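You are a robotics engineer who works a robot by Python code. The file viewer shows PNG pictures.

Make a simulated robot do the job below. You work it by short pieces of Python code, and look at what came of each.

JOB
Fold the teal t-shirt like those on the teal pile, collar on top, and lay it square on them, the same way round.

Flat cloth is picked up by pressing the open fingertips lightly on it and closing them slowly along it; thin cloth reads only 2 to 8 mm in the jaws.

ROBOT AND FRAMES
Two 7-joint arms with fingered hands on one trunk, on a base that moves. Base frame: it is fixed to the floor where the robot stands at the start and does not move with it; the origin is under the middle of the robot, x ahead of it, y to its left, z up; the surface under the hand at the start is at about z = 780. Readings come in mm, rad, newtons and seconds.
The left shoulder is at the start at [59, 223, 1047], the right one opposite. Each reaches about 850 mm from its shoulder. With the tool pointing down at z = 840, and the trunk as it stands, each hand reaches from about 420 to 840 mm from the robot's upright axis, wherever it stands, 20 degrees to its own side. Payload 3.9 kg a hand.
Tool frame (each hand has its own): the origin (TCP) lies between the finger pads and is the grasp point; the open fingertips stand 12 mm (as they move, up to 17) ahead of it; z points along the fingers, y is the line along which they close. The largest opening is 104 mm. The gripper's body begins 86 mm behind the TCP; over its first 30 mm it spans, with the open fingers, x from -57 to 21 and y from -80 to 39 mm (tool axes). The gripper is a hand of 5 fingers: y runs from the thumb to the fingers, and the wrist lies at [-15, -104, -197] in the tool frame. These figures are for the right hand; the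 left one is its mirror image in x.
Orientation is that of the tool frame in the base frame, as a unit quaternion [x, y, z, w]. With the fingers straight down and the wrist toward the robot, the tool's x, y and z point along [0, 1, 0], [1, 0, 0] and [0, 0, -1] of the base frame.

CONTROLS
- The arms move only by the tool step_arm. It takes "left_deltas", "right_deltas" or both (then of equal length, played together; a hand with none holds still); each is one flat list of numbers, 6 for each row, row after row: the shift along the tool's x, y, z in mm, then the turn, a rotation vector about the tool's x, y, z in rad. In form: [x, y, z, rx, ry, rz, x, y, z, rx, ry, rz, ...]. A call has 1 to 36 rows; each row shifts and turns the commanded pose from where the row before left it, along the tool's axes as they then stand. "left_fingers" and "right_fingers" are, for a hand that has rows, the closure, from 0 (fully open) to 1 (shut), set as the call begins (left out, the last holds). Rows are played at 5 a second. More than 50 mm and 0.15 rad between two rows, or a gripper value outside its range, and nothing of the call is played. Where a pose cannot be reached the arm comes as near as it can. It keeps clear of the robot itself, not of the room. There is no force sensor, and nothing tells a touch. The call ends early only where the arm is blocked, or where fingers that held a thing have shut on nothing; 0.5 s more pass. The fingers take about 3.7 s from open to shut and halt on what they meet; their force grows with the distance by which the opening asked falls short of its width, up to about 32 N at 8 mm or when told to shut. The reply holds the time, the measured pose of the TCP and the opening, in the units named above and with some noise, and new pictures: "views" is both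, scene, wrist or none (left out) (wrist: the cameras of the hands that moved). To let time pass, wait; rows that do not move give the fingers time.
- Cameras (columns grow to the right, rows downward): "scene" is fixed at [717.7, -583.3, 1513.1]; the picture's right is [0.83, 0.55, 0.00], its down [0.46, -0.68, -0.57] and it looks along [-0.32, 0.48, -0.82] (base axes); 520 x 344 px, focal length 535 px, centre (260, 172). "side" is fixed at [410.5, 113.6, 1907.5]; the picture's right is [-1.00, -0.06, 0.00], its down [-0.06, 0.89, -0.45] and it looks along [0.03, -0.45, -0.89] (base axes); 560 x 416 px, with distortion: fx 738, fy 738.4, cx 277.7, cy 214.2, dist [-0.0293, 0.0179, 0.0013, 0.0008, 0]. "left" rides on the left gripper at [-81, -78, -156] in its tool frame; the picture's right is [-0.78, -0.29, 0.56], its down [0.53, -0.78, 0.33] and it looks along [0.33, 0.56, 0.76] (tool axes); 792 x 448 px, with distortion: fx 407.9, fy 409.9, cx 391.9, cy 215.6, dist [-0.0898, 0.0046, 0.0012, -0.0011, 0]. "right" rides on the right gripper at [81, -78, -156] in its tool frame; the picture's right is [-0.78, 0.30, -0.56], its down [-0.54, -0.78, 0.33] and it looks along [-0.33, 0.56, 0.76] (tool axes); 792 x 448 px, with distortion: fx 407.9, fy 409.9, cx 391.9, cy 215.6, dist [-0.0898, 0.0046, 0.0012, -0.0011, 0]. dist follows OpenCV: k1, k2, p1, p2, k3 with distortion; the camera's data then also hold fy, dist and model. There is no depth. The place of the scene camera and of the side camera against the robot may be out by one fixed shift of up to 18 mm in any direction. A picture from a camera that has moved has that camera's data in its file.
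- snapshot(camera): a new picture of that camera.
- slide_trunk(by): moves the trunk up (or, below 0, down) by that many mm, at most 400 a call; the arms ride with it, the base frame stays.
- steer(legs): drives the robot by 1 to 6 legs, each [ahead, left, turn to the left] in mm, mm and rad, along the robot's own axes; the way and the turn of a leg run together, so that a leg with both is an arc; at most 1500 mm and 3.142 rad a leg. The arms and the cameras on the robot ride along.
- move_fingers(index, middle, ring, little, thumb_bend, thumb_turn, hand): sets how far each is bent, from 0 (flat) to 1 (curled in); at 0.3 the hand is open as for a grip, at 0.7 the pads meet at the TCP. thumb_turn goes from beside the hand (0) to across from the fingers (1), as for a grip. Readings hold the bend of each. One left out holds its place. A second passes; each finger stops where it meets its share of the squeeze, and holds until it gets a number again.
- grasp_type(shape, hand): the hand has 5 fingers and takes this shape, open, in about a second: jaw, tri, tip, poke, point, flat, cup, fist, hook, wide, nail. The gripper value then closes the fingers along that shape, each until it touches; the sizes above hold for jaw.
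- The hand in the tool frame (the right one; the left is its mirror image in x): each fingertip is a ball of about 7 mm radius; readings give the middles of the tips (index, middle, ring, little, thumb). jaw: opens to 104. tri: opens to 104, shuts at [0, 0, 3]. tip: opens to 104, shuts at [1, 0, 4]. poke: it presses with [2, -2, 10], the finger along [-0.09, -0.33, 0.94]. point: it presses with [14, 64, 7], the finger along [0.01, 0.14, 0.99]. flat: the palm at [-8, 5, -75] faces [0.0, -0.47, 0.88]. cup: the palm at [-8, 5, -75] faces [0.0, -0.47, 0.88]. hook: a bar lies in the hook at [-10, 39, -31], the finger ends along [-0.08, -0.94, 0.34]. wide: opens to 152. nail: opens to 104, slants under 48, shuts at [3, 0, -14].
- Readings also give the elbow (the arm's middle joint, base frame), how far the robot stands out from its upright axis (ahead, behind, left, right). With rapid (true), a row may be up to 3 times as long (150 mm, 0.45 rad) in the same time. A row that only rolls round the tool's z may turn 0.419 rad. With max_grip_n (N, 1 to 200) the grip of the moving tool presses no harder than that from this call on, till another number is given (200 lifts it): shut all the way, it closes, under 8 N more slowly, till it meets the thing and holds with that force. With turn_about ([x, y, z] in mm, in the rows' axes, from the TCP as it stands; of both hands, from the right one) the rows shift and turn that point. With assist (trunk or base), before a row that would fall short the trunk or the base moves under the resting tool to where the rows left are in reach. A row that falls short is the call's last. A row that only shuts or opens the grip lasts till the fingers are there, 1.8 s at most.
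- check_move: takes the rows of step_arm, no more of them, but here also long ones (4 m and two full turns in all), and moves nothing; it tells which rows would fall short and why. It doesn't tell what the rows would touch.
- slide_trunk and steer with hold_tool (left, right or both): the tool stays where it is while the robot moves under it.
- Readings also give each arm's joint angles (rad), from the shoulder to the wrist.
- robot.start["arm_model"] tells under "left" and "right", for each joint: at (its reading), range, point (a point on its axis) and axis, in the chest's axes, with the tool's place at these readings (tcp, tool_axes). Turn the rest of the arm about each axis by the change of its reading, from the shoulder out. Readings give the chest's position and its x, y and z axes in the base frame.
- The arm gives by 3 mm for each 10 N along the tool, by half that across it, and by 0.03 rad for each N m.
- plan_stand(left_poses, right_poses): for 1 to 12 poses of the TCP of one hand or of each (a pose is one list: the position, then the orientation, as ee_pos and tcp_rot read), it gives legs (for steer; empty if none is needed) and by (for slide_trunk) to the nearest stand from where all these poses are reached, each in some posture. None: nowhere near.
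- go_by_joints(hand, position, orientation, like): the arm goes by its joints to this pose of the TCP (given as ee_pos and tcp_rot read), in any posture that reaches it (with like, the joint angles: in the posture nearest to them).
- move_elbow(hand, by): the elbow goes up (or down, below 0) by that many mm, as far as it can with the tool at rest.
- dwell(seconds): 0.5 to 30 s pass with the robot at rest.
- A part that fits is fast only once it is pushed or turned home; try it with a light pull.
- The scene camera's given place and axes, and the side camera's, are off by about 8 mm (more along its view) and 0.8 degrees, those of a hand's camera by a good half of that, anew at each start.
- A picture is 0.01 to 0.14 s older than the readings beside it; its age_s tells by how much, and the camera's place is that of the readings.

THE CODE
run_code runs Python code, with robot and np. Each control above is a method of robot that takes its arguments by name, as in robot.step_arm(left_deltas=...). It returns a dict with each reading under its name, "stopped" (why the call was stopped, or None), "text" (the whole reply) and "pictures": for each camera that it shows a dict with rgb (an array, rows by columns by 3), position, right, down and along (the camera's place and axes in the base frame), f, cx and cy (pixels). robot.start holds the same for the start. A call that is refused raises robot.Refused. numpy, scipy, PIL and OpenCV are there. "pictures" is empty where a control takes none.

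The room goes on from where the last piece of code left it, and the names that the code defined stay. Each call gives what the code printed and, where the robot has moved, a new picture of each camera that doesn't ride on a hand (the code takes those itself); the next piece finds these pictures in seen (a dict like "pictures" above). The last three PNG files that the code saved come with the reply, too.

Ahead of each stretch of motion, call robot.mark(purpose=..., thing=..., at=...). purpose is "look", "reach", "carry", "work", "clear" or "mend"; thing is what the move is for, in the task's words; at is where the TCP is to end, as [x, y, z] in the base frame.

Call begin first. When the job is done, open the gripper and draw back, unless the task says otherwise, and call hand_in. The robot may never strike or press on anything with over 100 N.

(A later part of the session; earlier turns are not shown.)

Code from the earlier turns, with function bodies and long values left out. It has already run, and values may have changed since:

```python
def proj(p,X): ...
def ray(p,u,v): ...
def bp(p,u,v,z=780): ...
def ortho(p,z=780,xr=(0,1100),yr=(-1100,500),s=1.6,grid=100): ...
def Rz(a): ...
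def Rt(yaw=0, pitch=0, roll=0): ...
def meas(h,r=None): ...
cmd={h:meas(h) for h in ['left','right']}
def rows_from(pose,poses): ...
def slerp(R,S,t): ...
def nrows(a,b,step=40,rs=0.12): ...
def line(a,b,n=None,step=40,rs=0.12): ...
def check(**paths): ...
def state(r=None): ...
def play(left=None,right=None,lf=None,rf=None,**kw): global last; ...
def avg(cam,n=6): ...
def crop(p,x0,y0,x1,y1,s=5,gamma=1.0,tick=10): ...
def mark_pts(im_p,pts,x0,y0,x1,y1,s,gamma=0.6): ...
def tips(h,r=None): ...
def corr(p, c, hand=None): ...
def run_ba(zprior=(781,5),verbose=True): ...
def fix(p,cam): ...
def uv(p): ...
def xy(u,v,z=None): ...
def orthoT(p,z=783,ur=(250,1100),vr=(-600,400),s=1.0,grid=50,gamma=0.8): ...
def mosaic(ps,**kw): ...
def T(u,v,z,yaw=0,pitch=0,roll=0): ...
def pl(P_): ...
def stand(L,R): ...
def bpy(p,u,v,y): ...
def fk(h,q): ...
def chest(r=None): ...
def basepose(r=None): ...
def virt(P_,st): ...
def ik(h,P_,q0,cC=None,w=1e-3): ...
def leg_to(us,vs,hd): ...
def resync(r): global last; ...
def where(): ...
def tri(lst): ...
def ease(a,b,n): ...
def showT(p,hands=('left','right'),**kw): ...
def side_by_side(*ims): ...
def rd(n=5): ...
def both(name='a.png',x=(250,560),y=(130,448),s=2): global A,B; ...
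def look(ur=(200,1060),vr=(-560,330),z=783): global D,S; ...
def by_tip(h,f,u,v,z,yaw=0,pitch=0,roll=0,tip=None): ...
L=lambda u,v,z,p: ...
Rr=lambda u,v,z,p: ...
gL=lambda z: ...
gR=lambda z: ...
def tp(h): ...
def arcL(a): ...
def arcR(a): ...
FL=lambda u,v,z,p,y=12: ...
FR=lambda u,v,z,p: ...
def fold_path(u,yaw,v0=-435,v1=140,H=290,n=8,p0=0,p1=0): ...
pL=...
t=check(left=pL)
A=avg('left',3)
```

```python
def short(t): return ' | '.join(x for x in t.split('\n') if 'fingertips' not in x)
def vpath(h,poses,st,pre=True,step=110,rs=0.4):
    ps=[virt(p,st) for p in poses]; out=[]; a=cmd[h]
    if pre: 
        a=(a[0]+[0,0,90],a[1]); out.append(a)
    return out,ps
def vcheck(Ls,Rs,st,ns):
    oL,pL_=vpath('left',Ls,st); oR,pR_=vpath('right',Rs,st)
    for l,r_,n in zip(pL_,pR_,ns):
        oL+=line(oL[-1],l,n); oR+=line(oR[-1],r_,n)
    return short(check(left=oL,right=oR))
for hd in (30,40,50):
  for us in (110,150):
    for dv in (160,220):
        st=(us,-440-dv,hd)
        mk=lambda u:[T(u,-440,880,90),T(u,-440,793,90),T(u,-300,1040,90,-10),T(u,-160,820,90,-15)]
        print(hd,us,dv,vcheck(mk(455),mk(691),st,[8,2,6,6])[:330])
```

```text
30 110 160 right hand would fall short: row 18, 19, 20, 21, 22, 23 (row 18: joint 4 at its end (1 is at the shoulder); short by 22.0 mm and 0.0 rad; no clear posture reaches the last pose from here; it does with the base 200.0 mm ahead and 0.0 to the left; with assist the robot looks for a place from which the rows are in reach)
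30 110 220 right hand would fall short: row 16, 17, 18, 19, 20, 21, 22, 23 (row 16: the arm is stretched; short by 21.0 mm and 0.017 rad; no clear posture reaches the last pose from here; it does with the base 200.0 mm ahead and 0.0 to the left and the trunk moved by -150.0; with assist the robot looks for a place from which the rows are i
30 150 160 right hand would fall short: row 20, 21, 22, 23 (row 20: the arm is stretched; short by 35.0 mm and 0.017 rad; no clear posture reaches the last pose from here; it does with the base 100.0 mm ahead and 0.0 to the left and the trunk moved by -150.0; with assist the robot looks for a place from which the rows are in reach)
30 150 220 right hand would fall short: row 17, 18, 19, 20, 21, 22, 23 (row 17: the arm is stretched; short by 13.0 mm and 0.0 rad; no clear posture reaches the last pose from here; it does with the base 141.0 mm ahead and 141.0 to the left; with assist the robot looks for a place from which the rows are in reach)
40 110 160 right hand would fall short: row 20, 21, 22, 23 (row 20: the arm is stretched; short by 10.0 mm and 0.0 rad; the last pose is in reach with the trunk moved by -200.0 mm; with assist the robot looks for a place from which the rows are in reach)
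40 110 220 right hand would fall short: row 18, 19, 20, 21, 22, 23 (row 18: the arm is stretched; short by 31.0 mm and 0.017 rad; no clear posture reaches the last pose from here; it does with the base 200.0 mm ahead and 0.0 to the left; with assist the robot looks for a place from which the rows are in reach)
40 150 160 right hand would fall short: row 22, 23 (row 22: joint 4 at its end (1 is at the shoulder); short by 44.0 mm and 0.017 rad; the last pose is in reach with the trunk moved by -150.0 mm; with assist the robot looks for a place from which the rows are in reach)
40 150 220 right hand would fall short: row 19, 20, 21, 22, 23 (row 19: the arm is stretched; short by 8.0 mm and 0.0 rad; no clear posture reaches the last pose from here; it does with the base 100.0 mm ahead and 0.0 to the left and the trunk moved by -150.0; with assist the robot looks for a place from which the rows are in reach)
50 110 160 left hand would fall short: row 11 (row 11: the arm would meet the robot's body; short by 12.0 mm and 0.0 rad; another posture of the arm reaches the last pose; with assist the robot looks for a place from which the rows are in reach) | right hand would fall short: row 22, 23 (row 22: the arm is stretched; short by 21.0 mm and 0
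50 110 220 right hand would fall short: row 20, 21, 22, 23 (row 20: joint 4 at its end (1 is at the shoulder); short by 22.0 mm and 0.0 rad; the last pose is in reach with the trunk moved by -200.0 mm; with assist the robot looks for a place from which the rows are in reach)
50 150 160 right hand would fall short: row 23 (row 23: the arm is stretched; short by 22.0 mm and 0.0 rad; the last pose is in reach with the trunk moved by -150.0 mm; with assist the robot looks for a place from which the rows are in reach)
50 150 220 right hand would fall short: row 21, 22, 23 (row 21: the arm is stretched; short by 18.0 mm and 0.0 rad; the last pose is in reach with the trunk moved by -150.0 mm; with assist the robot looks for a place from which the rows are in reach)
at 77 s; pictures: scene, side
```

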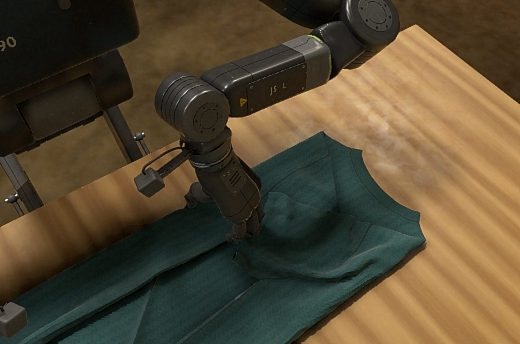

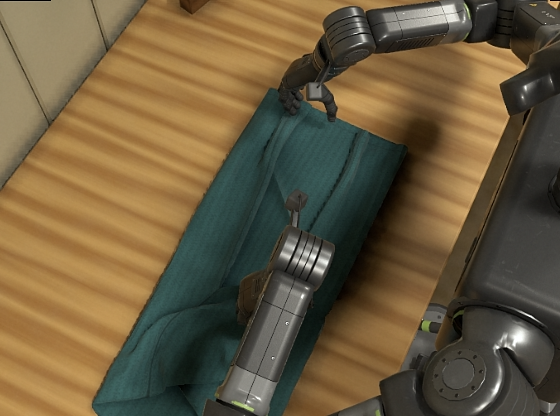

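```python
for hd in (35,45):
  for us in (150,185):
    for dv in (70,120):
        st=(us,-440-dv,hd)
        mk=lambda u:[T(u,-440,880,90),T(u,-440,793,90),T(u,-305,1040,90,-8),T(u,-170,820,90,-12)]
        print(hd,us,dv,vcheck(mk(455),mk(691),st,[8,2,6,6])[:230])
for st in [(150,-150,0),(130,-150,0),(170,-170,0),(150,-200,8),(130,-220,12)]:
    Ls=[T(455,-440,880,-90),T(455,-440,793,-90),T(455,-150,1070,-90),T(455,140,820,-90,10)]
    Rs=[T(691,-440,880,90),T(691,-440,793,90),T(691,-150,1070,90,10),T(691,140,820,90,20)]
    print(st,vcheck(Ls,Rs,st,[10,2,9,9])[:430])
```

```text
35 150 70 every row is in reach
35 150 120 right hand would fall short: row 23 (row 23: joint 4 at its end (1 is at the shoulder); short by 41.0 mm and 0.017 rad; the last pose is in reach with the trunk moved by -200.0 mm; with assist the robot looks for a place from whic
35 185 70 left hand would fall short: row 9, 10 (row 9: joint 6, 7 at its end (1 is at the shoulder); short by 18.0 mm and 0.07 rad; another posture of the arm reaches the last pose; with assist the robot looks for a place from which the ro
35 185 120 right hand would fall short: row 23 (row 23: the arm is stretched; short by 4.0 mm and 0.0 rad; the last pose is in reach with the trunk moved by -150.0 mm; with assist the robot looks for a place from which the rows are in reach)
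45 150 70 left hand would fall short: row 9, 10, 11, 12 (row 9: joint 2, 6 at its end (1 is at the shoulder); short by 27.0 mm and 0.052 rad; another posture of the arm reaches the last pose; with assist the robot looks for a place from whi
45 150 120 every row is in reach
45 185 70 left hand would fall short: row 9, 10, 11 (row 9: joint 2, 6 at its end (1 is at the shoulder); short by 19.0 mm and 0.035 rad; another posture of the arm reaches the last pose; with assist the robot looks for a place from which t
45 185 120 every row is in reach
(150, -150, 0) right hand would fall short: row 30, 31 (row 30: joint 2 at its end (1 is at the shoulder); short by 19.0 mm and 0.0 rad; the last pose is in reach with the trunk moved by -200.0 mm; with assist the robot looks for a place from which the rows are in reach)
(130, -150, 0) right hand would fall short: row 29, 30, 31 (row 29: joint 2 at its end (1 is at the shoulder); short by 8.0 mm and 0.0 rad; the last pose is in reach with the trunk moved by -200.0 mm; with assist the robot looks for a place from which the rows are in reach)
(170, -170, 0) right hand would fall short: row 30, 31 (row 30: joint 2 at its end (1 is at the shoulder); short by 11.0 mm and 0.0 rad; the last pose is in reach with the trunk moved by -150.0 mm; with assist the robot looks for a place from which the rows are in reach)
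(150, -200, 8) right hand would fall short: row 30, 31 (row 30: the arm is stretched; short by 11.0 mm and 0.0 rad; the last pose is in reach with the trunk moved by -200.0 mm; with assist the robot looks for a place from which the rows are in reach)
(130, -220, 12) right hand would fall short: row 30, 31 (row 30: joint 2 at its end (1 is at the shoulder); short by 33.0 mm and 0.017 rad; the last pose is in reach with the trunk moved by -200.0 mm; with assist the robot looks for a place from which the rows are in reach)
at 77 s; pictures: scene, side
```

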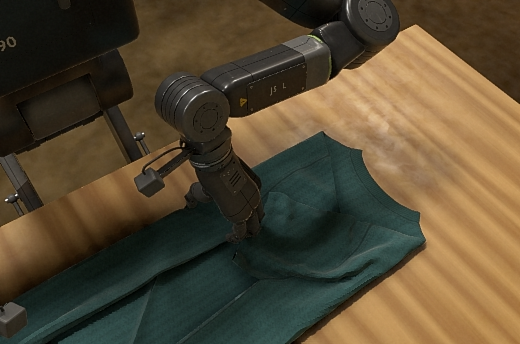

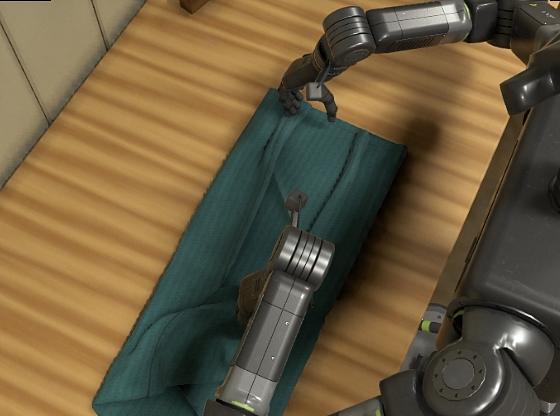

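```python
st=(165,-560,45)
robot.mark(purpose='reach',thing='both hem corners of the teal t-shirt',at=xy(455,-430,797).tolist())
aL=(cmd['left'][0]+[0,0,25],cmd['left'][1]); aR=(cmd['right'][0]+[0,0,25],cmd['right'][1])
gl=virt(T(456,-432,885,90),st); gr=virt(T(690,-434,885,90),st)
def arcup(a,b,n,h=15):
    ps=ease(a,b,n); return [(p+[0,0,h*np.sin(np.pi*(i+1)/n)],R) for i,(p,R) in enumerate(ps)]
pL=[aL]+arcup(aL,gl,10); pR=[aR]+arcup(aR,gr,10)
t=check(left=pL+[virt(T(456,-432,792,90),st)],right=pR+[virt(T(690,-434,792,90),st)]); print(short(t))
if t.startswith('every'):
    r=play(left=pL,right=pR); where(); look().save('a.png'); Sx=S
    lg=leg_to(*st); print(lg)
    r=robot.steer(legs=[lg]); resync(r); print(r['stopped']); where(); state()
    A=avg('left',3); B=avg('right',3); a,b=fix(A,'left'),fix(B,'right')
    side_by_side(showT(a,z=788,ur=(380,760),vr=(-560,-200),s=0.5,gamma=0.7),showT(b,z=788,ur=(380,760),vr=(-560,-200),s=0.5,gamma=0.7)).save('c.png')
```

```text
every row is in reach
stand [ 191.9 -199.7] 1.01 | L [ 490.2 -310.4] 883.7 | R [ 657.7 -474.6] 884.5
[-169.65811594031356, -329.1863530062132, 0.7678340107001227]
None
stand [ 162.6 -561.5] 43.63 | L [ 456.5 -445.1] 884.3 | R [ 691.7 -453.7] 884.3
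left [ 246.8 -587.9  884.3] err [0. 0. 0.] rot err 0.000 w 64.0 elbow [200.0, -376.0, 1136.0] q [1.532, -0.335, -1.78, 1.686, 1.257, -2.012, 2.794]
right [ 460.  -687.5  884.3] err [0. 0. 0.] rot err 0.000 w 60.4 elbow [227.0, -1005.0, 1031.0] q [0.621, 1.052, -0.55, 1.866, 1.342, -1.15, -0.267]
t 82.7 base [-69.2, -580.5, 0.361] chest [-84.0, -589.0, 1166.5] [-281.0, 110.0] stopped None
at 83 s; pictures: scene, side, a.png, c.png
```

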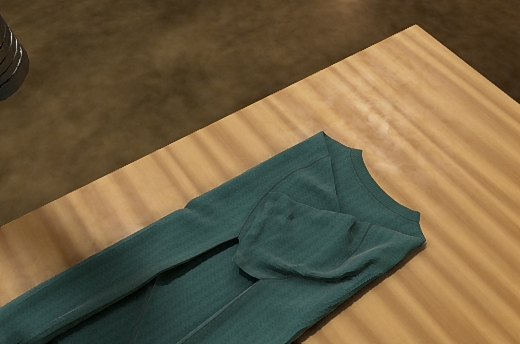

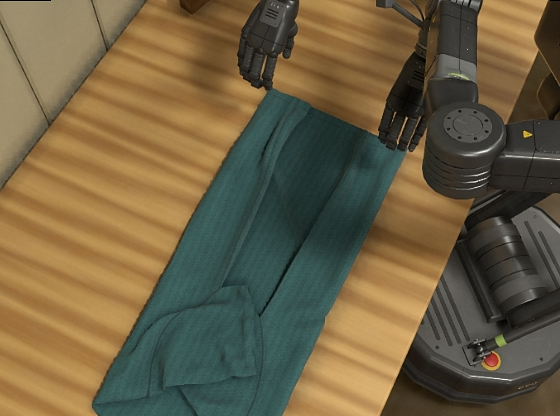

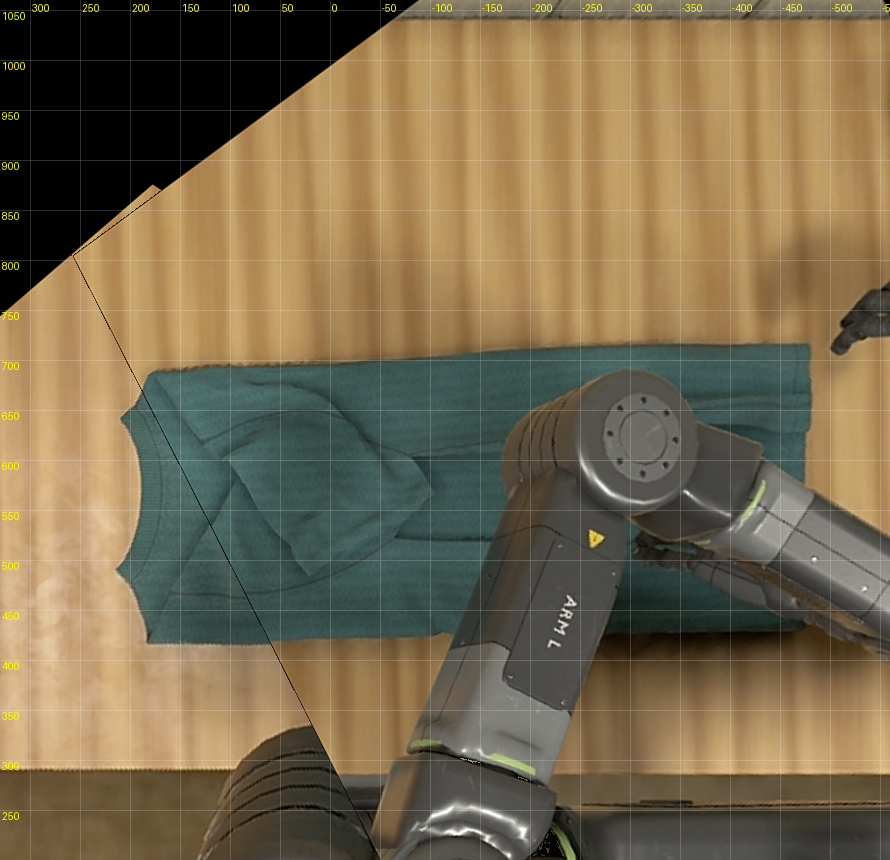

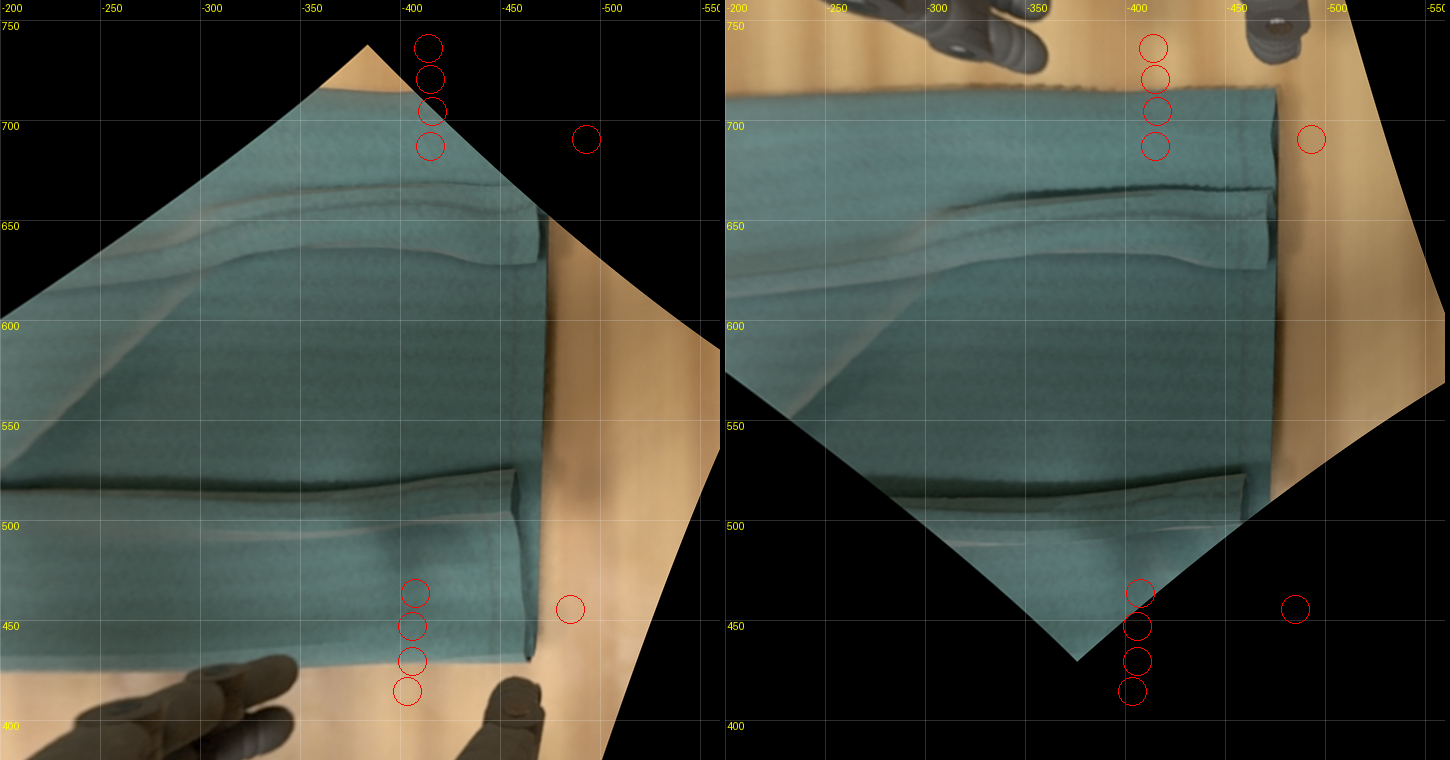

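```python
zs=[862,840,822,809,801,796,793.5]; fr=[0.35,0.7,0.95,1,1,1,1]
pL=[T(457,-445+27*f,z,90,0.6) for z,f in zip(zs,fr)]; pR=[T(691.7-4*f,-453.7+25*f,z,90,0.9) for z,f in zip(zs,fr)]
t=check(left=pL,right=pR); print(short(t))
if t.startswith('every'):
    r=play(left=pL,right=pR); state(); tp('left'); tp('right')
    both(x=(230,600),y=(100,448),s=2,name='c.png')
```

```text
every row is in reach
left [ 257.7 -562.9  795.7] err [-0.1  0.2  2.2] rot err 0.003 w 64.0 elbow [180.0, -355.0, 1048.0] q [1.248, -0.251, -1.843, 1.59, 0.934, -2.009, 2.693]
right [ 465.9 -662.2  795.7] err [-0.2  0.7  2.2] rot err 0.002 w 60.8 elbow [223.0, -980.0, 989.0] q [0.536, 0.922, -0.628, 1.717, 1.243, -0.993, -0.389]
t 84.4 base [-69.2, -580.5, 0.361] chest [-84.9, -588.0, 1166.2] [-281.0, 110.0] stopped None
left [[462.7, -380.1, 792.0], [445.7, -379.2, 791.3], [428.6, -379.6, 796.2], [413.2, -377.9, 807.7], [456.8, -457.0, 792.0]] 64.0
right [[681.0, -389.5, 792.1], [698.7, -390.2, 792.0], [714.7, -389.1, 796.2], [730.0, -387.6, 808.3], [687.8, -466.6, 792.9]] 60.8
at 84 s; pictures: scene, side, c.png
```

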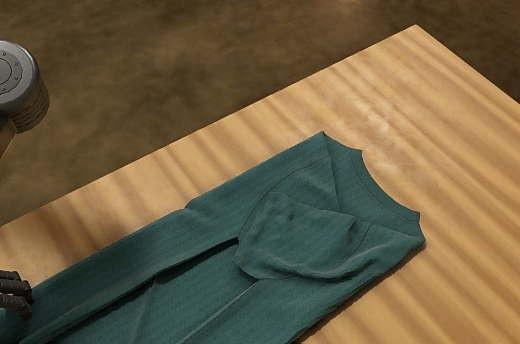

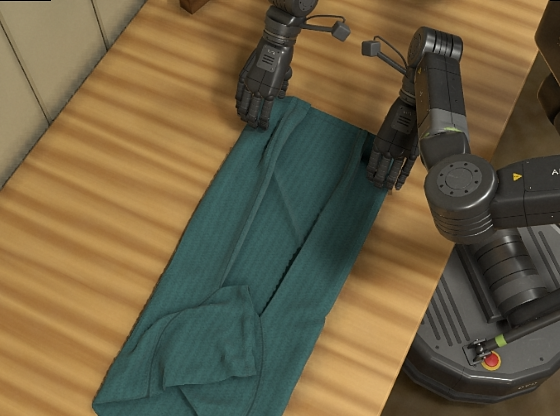

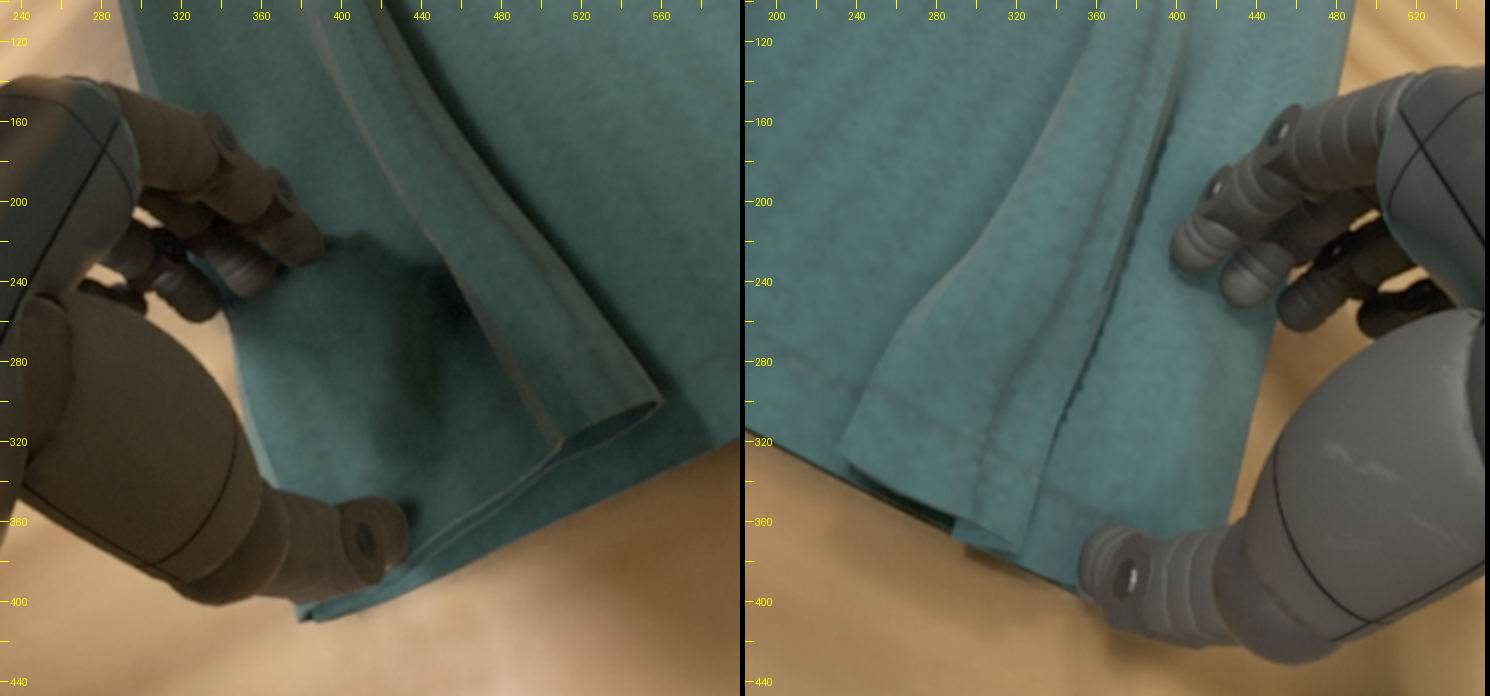

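```python
robot.mark(purpose='work',thing='pinch the hem corners of the teal t-shirt',at=xy(457,-395,794).tolist())
ss=[3,6,9,12,15,18,20]
r=play(left=[T(457,-418+s,793.3,90,0.9) for s in ss],right=[T(687.7,-428.7+s,793.3,90,1.2) for s in ss],lf=0.76,rf=0.76,max_grip_n=15); tp('left'); tp('right')
A=avg('left',2); B=avg('right',2); side_by_side(crop(A,280,180,500,400,3,0.5),crop(B,285,180,505,400,3,0.5)).save('a.png')
ss=[22,24,24,24]
r=play(left=[T(457,-418+s,793.5,90,0.9) for s in ss],right=[T(687.7,-428.7+s,793.5,90,1.2) for s in ss],lf=1,rf=1,max_grip_n=15); tp('left'); tp('right')
A=avg('left',2); B=avg('right',2); side_by_side(crop(A,280,180,500,400,3,0.5),crop(B,285,180,505,400,3,0.5)).save('c.png')
look().save('b.png')
```

```text
left [[462.7, -387.6, 791.7], [445.4, -385.1, 792.2], [428.1, -389.2, 793.8], [413.3, -387.3, 807.3], [457.3, -411.7, 793.0]] 18.0
right [[681.4, -392.5, 792.2], [698.6, -394.4, 791.2], [714.6, -396.7, 794.8], [729.2, -395.7, 807.2], [685.8, -419.4, 792.9]] 16.8
left [[463.2, -386.1, 791.7], [445.4, -387.5, 792.9], [430.1, -390.2, 794.3], [414.2, -389.4, 808.3], [458.6, -407.4, 793.3]] 5.8
right [[681.2, -392.7, 792.8], [698.3, -393.0, 791.5], [714.5, -398.3, 793.4], [730.6, -397.0, 807.7], [686.4, -414.0, 793.4]] 9.0
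at 88 s; pictures: scene, side, a.png, c.png, b.png
```

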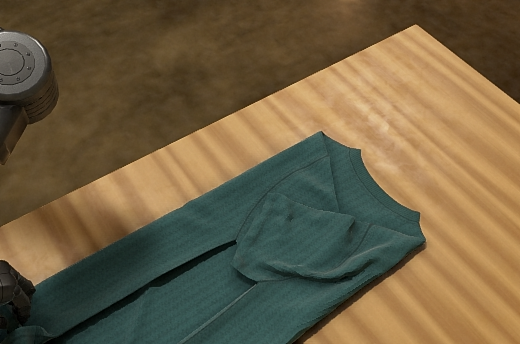

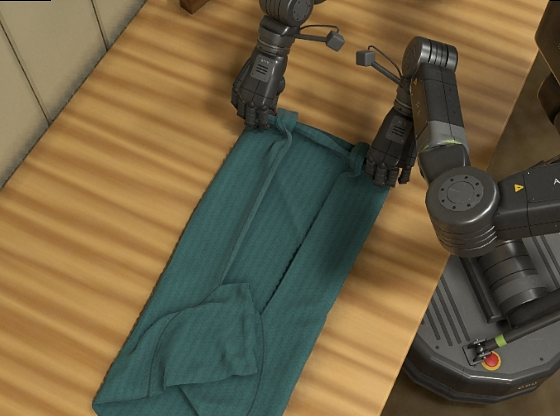

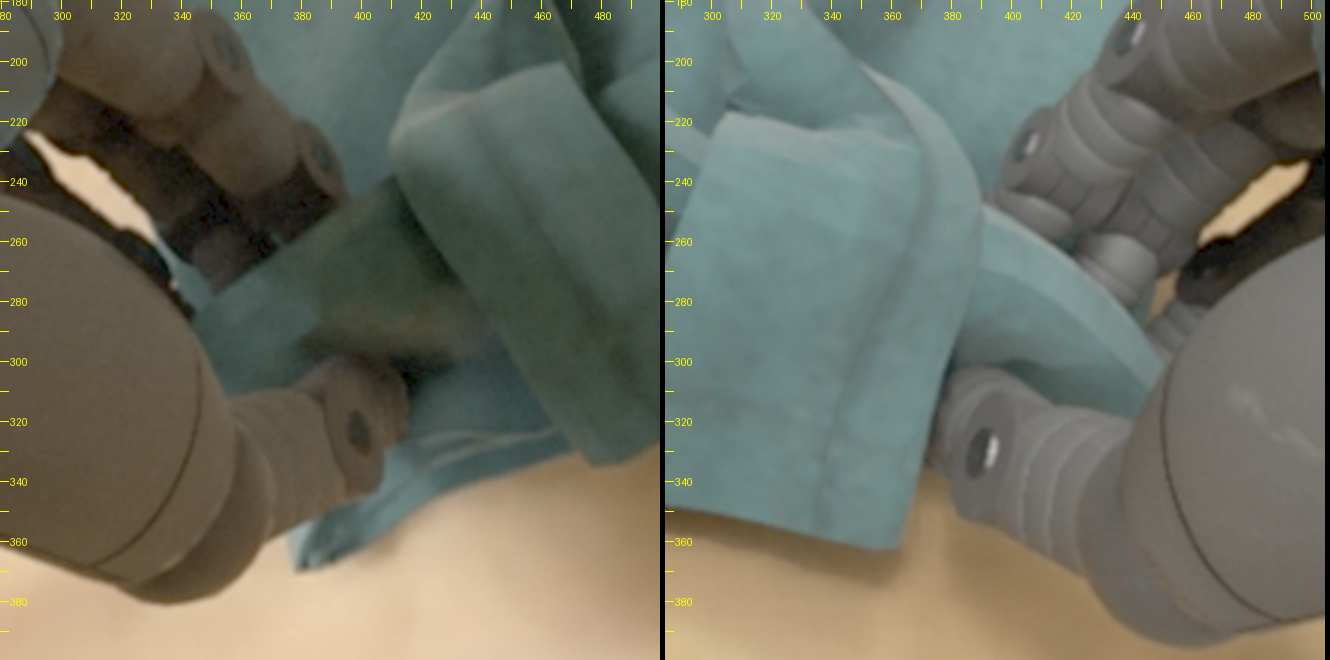

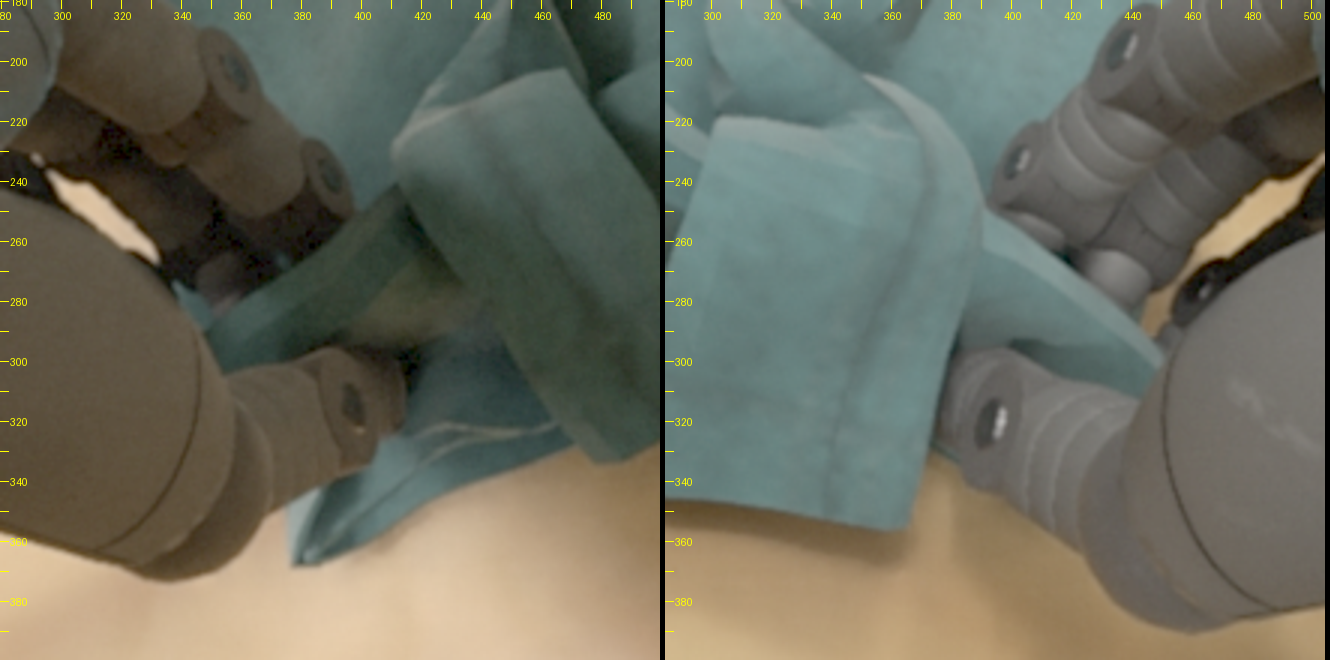

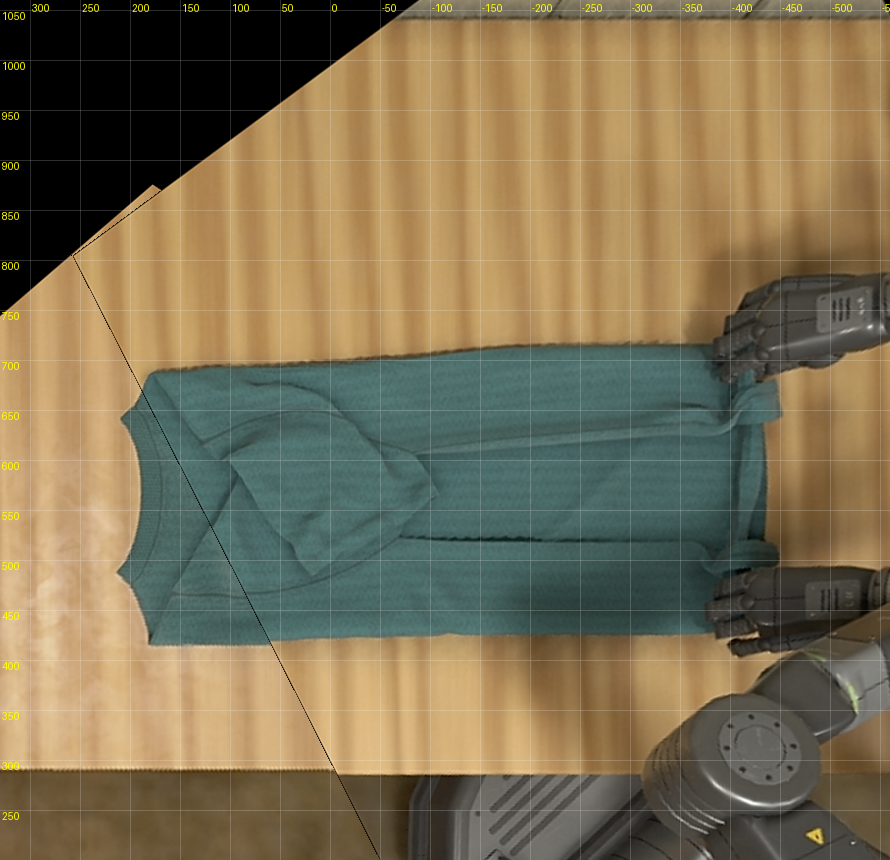

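```python
robot.mark(purpose='work',thing='fold the hem half of the teal t-shirt up to the shoulders',at=xy(441,82,825).tolist())
xh=[(0,8),(2,22),(9,42),(21,68),(37,95),(55,122),(75,150),(95,175),(112,194),(120,202)]
pL=[T(457-x*0.035,-394+x,795+h,90,0.9-9*x/120) for x,h in xh]; pR=[T(687.7-x*0.025,-404.7+x*1.05,795+h,90,1.2-9*x/120) for x,h in xh]
t=check(left=pL+[T(450,-172,825,92,-14)],right=pR+[T(683,-161,825,92,-14)]); print(short(t))
r=play(left=pL,right=pR); tp('left'); tp('right'); state()
look().save('b.png'); both(x=(150,785),y=(0,448),s=1,name='c.png')
```

```text
every row is in reach
left [[458.9, -266.3, 993.1], [439.6, -267.6, 992.8], [424.4, -271.7, 996.6], [409.0, -269.9, 1009.6], [453.2, -285.7, 997.5]] 2.0
right [[677.6, -267.4, 992.2], [694.4, -268.7, 991.3], [711.5, -273.1, 994.9], [726.3, -269.7, 1008.1], [682.8, -287.8, 996.6]] 8.8
left [ 310.1 -427.6  997.7] err [-0.   1.3  0.7] rot err 0.002 w 2.0 elbow [151.0, -214.0, 1258.0] q [1.92, 0.19, -1.738, 1.841, 1.497, -1.772, 2.412]
right [ 521.  -522.8  997. ] err [-0.8  0.8  0. ] rot err 0.003 w 8.8 elbow [342.0, -817.0, 1071.0] q [1.246, 0.492, -0.777, 1.401, 1.164, -1.567, -0.148]
t 90.7 base [-69.2, -580.5, 0.361] chest [-83.2, -585.9, 1165.6] [-281.0, 110.0] stopped None
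at 91 s; pictures: scene, side, b.png, c.png
```

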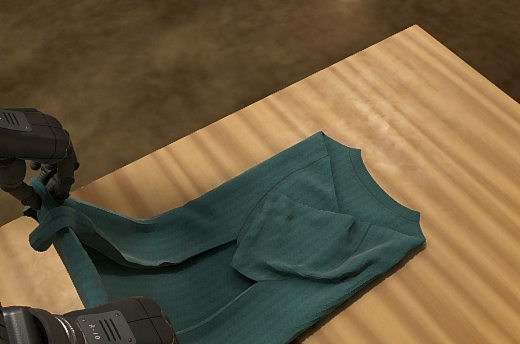

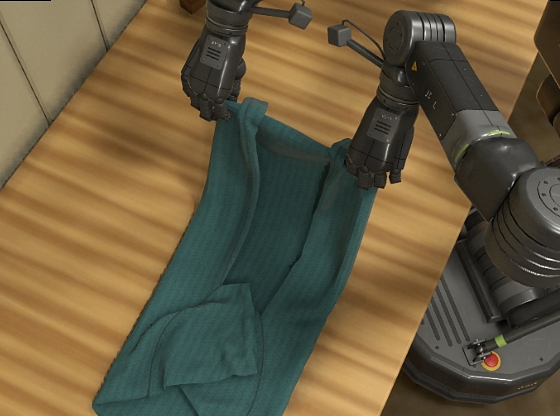

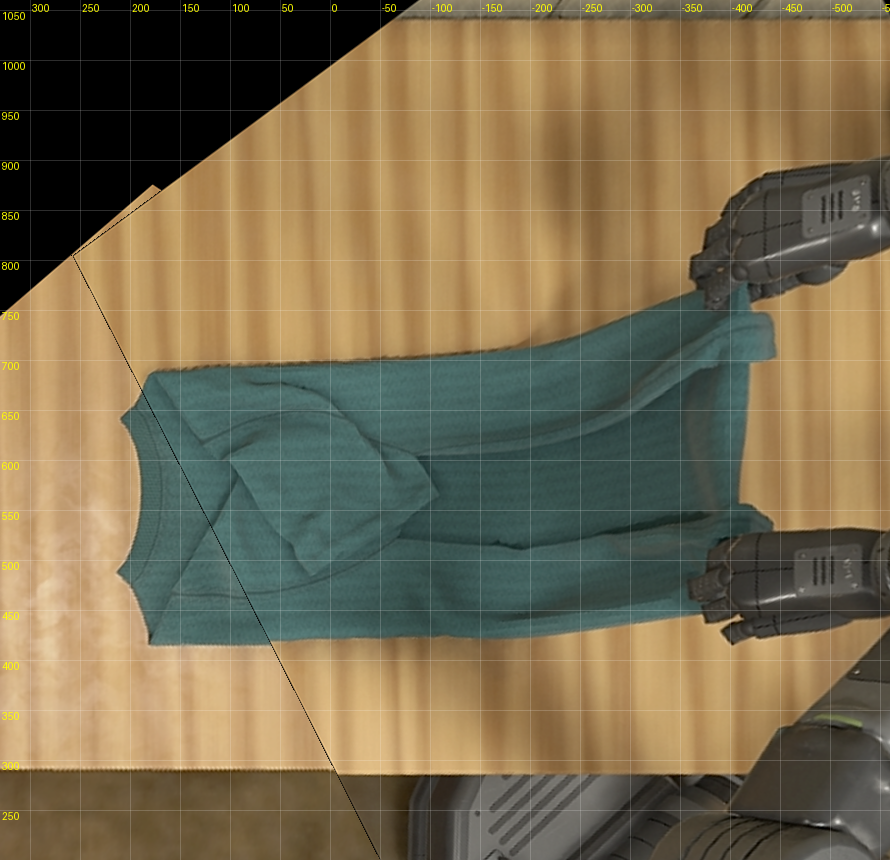

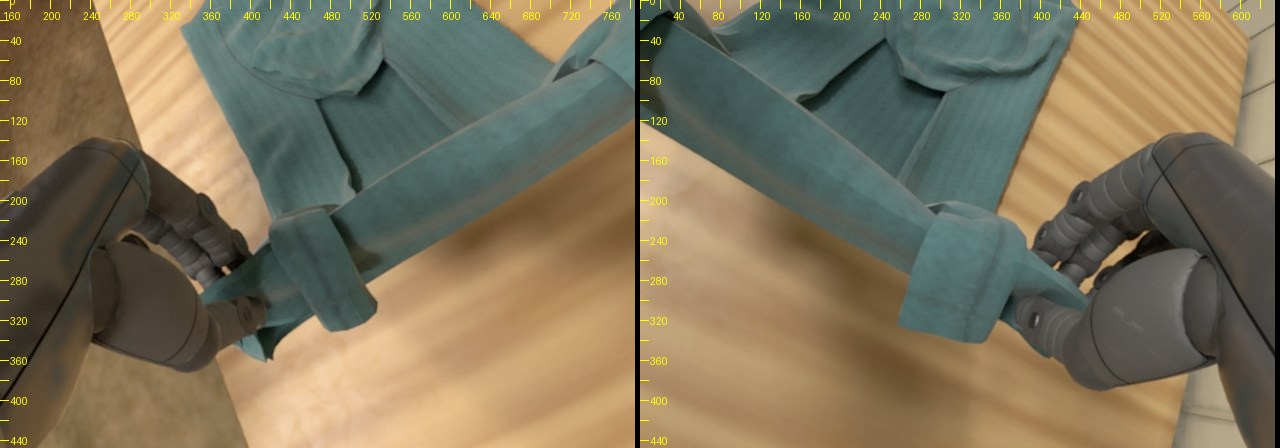

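```python
lg=leg_to(162.6-7,-561.5+255,43.63); lg[2]=0.0; print(lg)
r=robot.steer(legs=[lg]); resync(r); print(r['stopped']); where(); tp('left'); tp('right')
look().save('b.png')
```

```text
[170.89304266551704, 189.43706483146963, 0.0]
None
stand [ 155.  -306.1] 43.41 | L [447.6 -15.7] 996.7 | R [678.9 -20.9] 996.6
left [[454.2, -9.2, 992.1], [434.9, -10.4, 991.8], [419.7, -14.6, 995.6], [404.3, -12.8, 1008.6], [448.4, -28.6, 996.5]] 2.0
right [[672.9, -10.1, 991.8], [689.7, -11.4, 990.8], [706.8, -15.8, 994.3], [721.6, -12.4, 1007.4], [678.1, -30.5, 996.2]] 8.6
at 94 s; pictures: scene, side, b.png
```

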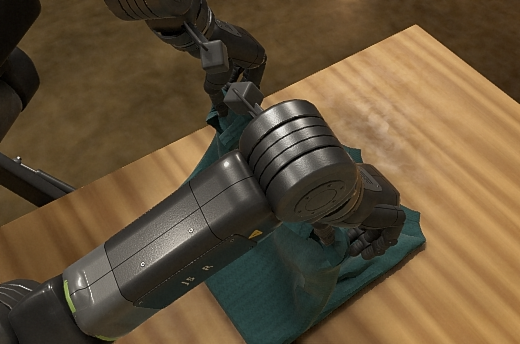

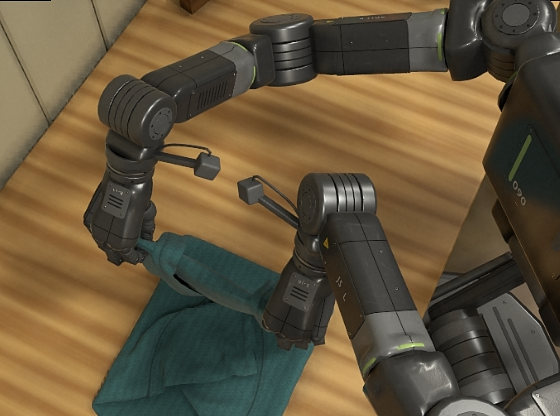

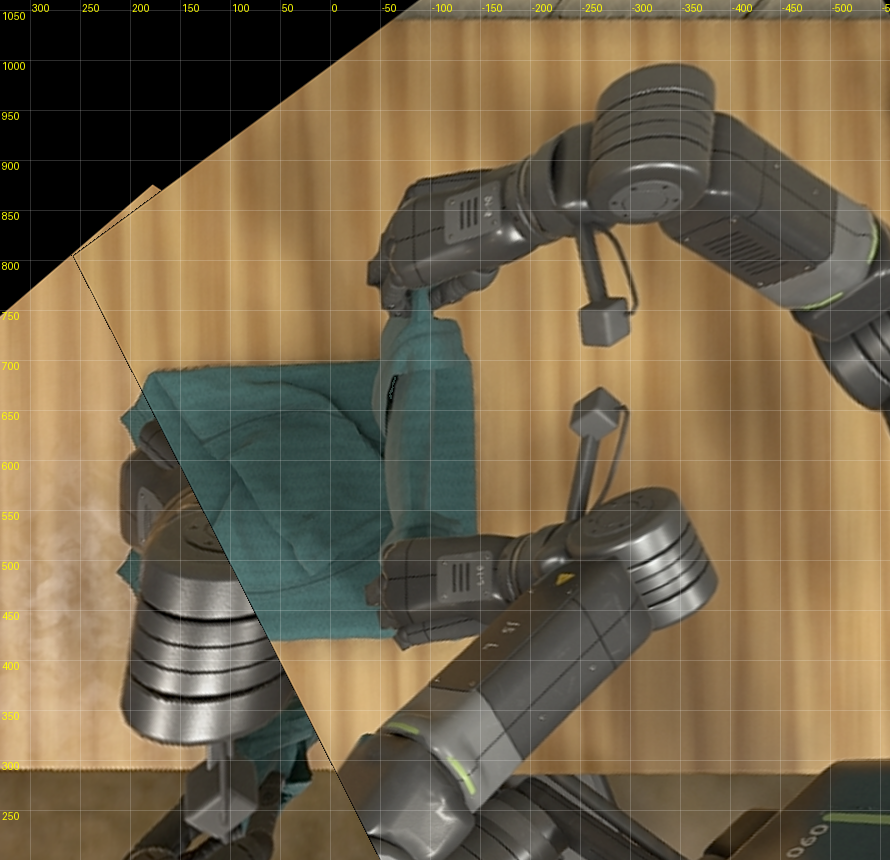

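```python
xh=[(12,984),(26,966),(40,945),(54,922),(66,899),(77,876),(86,856),(92,841),(95,832)]
pL=[T(447.6-6*x/95,-15.7+x,z,90+2*x/95,-8-7*x/95) for x,z in xh]; pR=[T(678.9-7*x/95,-20.9+x*1.08,z,90+2*x/95,-8-7*x/95) for x,z in xh]
t=check(left=pL,right=pR); print(short(t))
if t.startswith('every'):
    r=play(left=pL,right=pR); tp('left'); tp('right')
    look().save('b.png'); both(x=(150,785),y=(0,448),s=1,name='c.png')
```

```text
every row is in reach
left [[450.1, 83.5, 826.2], [430.8, 81.2, 826.8], [414.1, 78.4, 831.0], [398.6, 81.3, 843.6], [444.1, 63.8, 833.3]] 0.0
right [[664.7, 90.8, 826.9], [681.5, 89.9, 826.2], [698.7, 86.6, 830.2], [713.3, 92.0, 842.9], [670.5, 71.3, 833.7]] 8.6
at 98 s; pictures: scene, side, b.png, c.png
```

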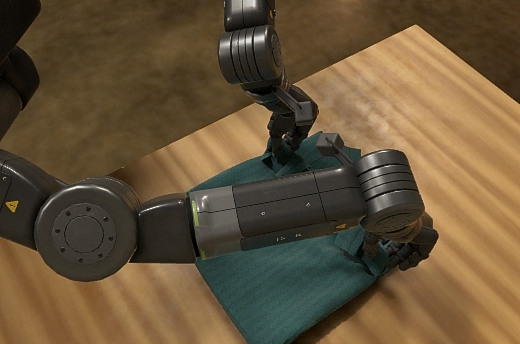

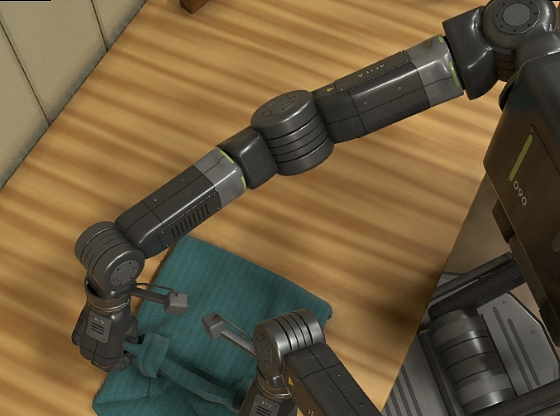

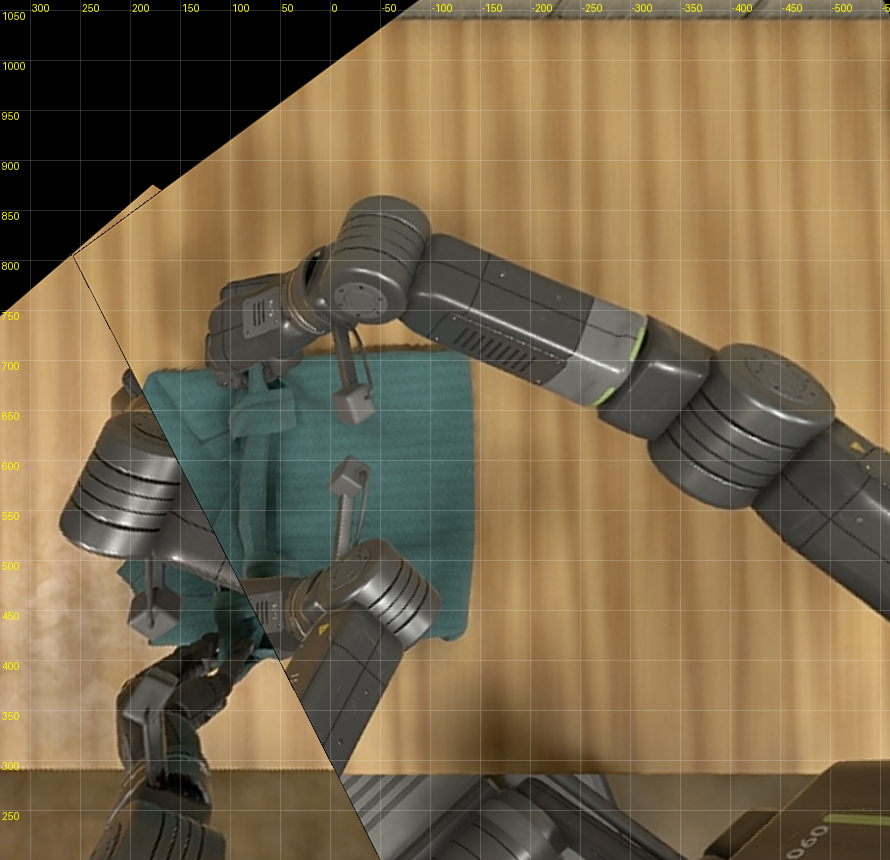

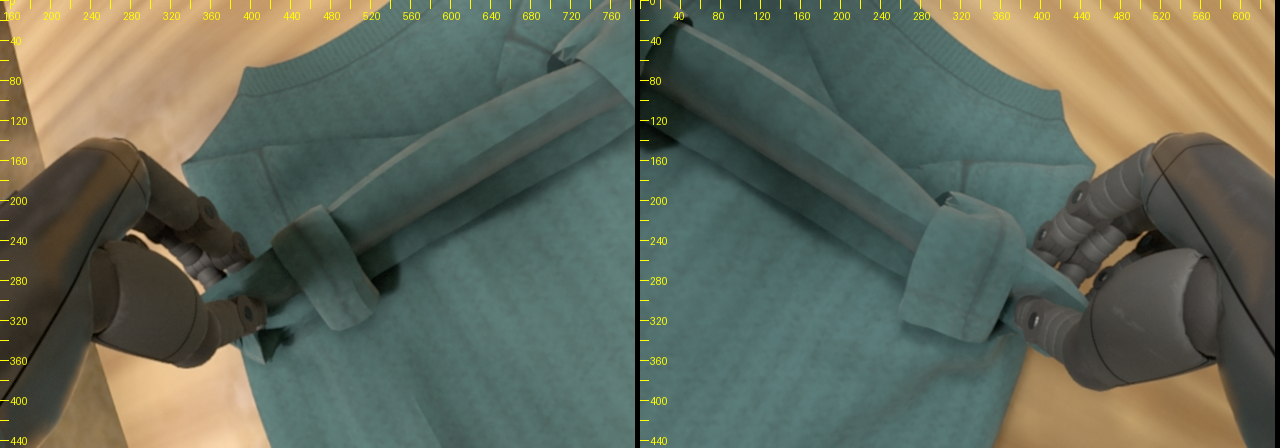

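```python
def lerp(a,b,t): return a+(b-a)*t
n=11
pL=[T(441.6,lerp(79.3,76,k/n),lerp(832,845,k/n),92,lerp(-15,14,k/n)) for k in range(1,n+1)]
pR=[T(671.9,lerp(81.7,78,k/n),lerp(832,845,k/n),92,lerp(-15,14,k/n)) for k in range(1,n+1)]
r=play(left=pL,right=pR,lf=0.36,rf=0.36); tp('left'); tp('right')
look().save('b.png'); A=avg('left',3); B=avg('right',3)
side_by_side(crop(A,250,60,700,448,2,0.55,20),crop(B,85,60,535,448,2,0.55,20)).save('c.png')
a,b=fix(A,'left'),fix(B,'right')
side_by_side(showT(a,z=812,ur=(380,740),vr=(-60,260),s=0.5,gamma=0.6),showT(b,z=812,ur=(380,740),vr=(-60,260),s=0.5,gamma=0.6)).save('d.png')
```

```text
left [[446.0, 116.3, 851.4], [429.0, 115.9, 851.7], [412.7, 114.0, 855.2], [397.5, 112.1, 866.8], [442.6, 36.2, 832.1]] 65.0
right [[664.3, 116.2, 851.6], [681.1, 117.8, 851.9], [697.8, 117.2, 855.5], [712.5, 114.7, 866.3], [671.9, 37.2, 832.7]] 64.4
at 102 s; pictures: scene, side, b.png, c.png, d.png
```

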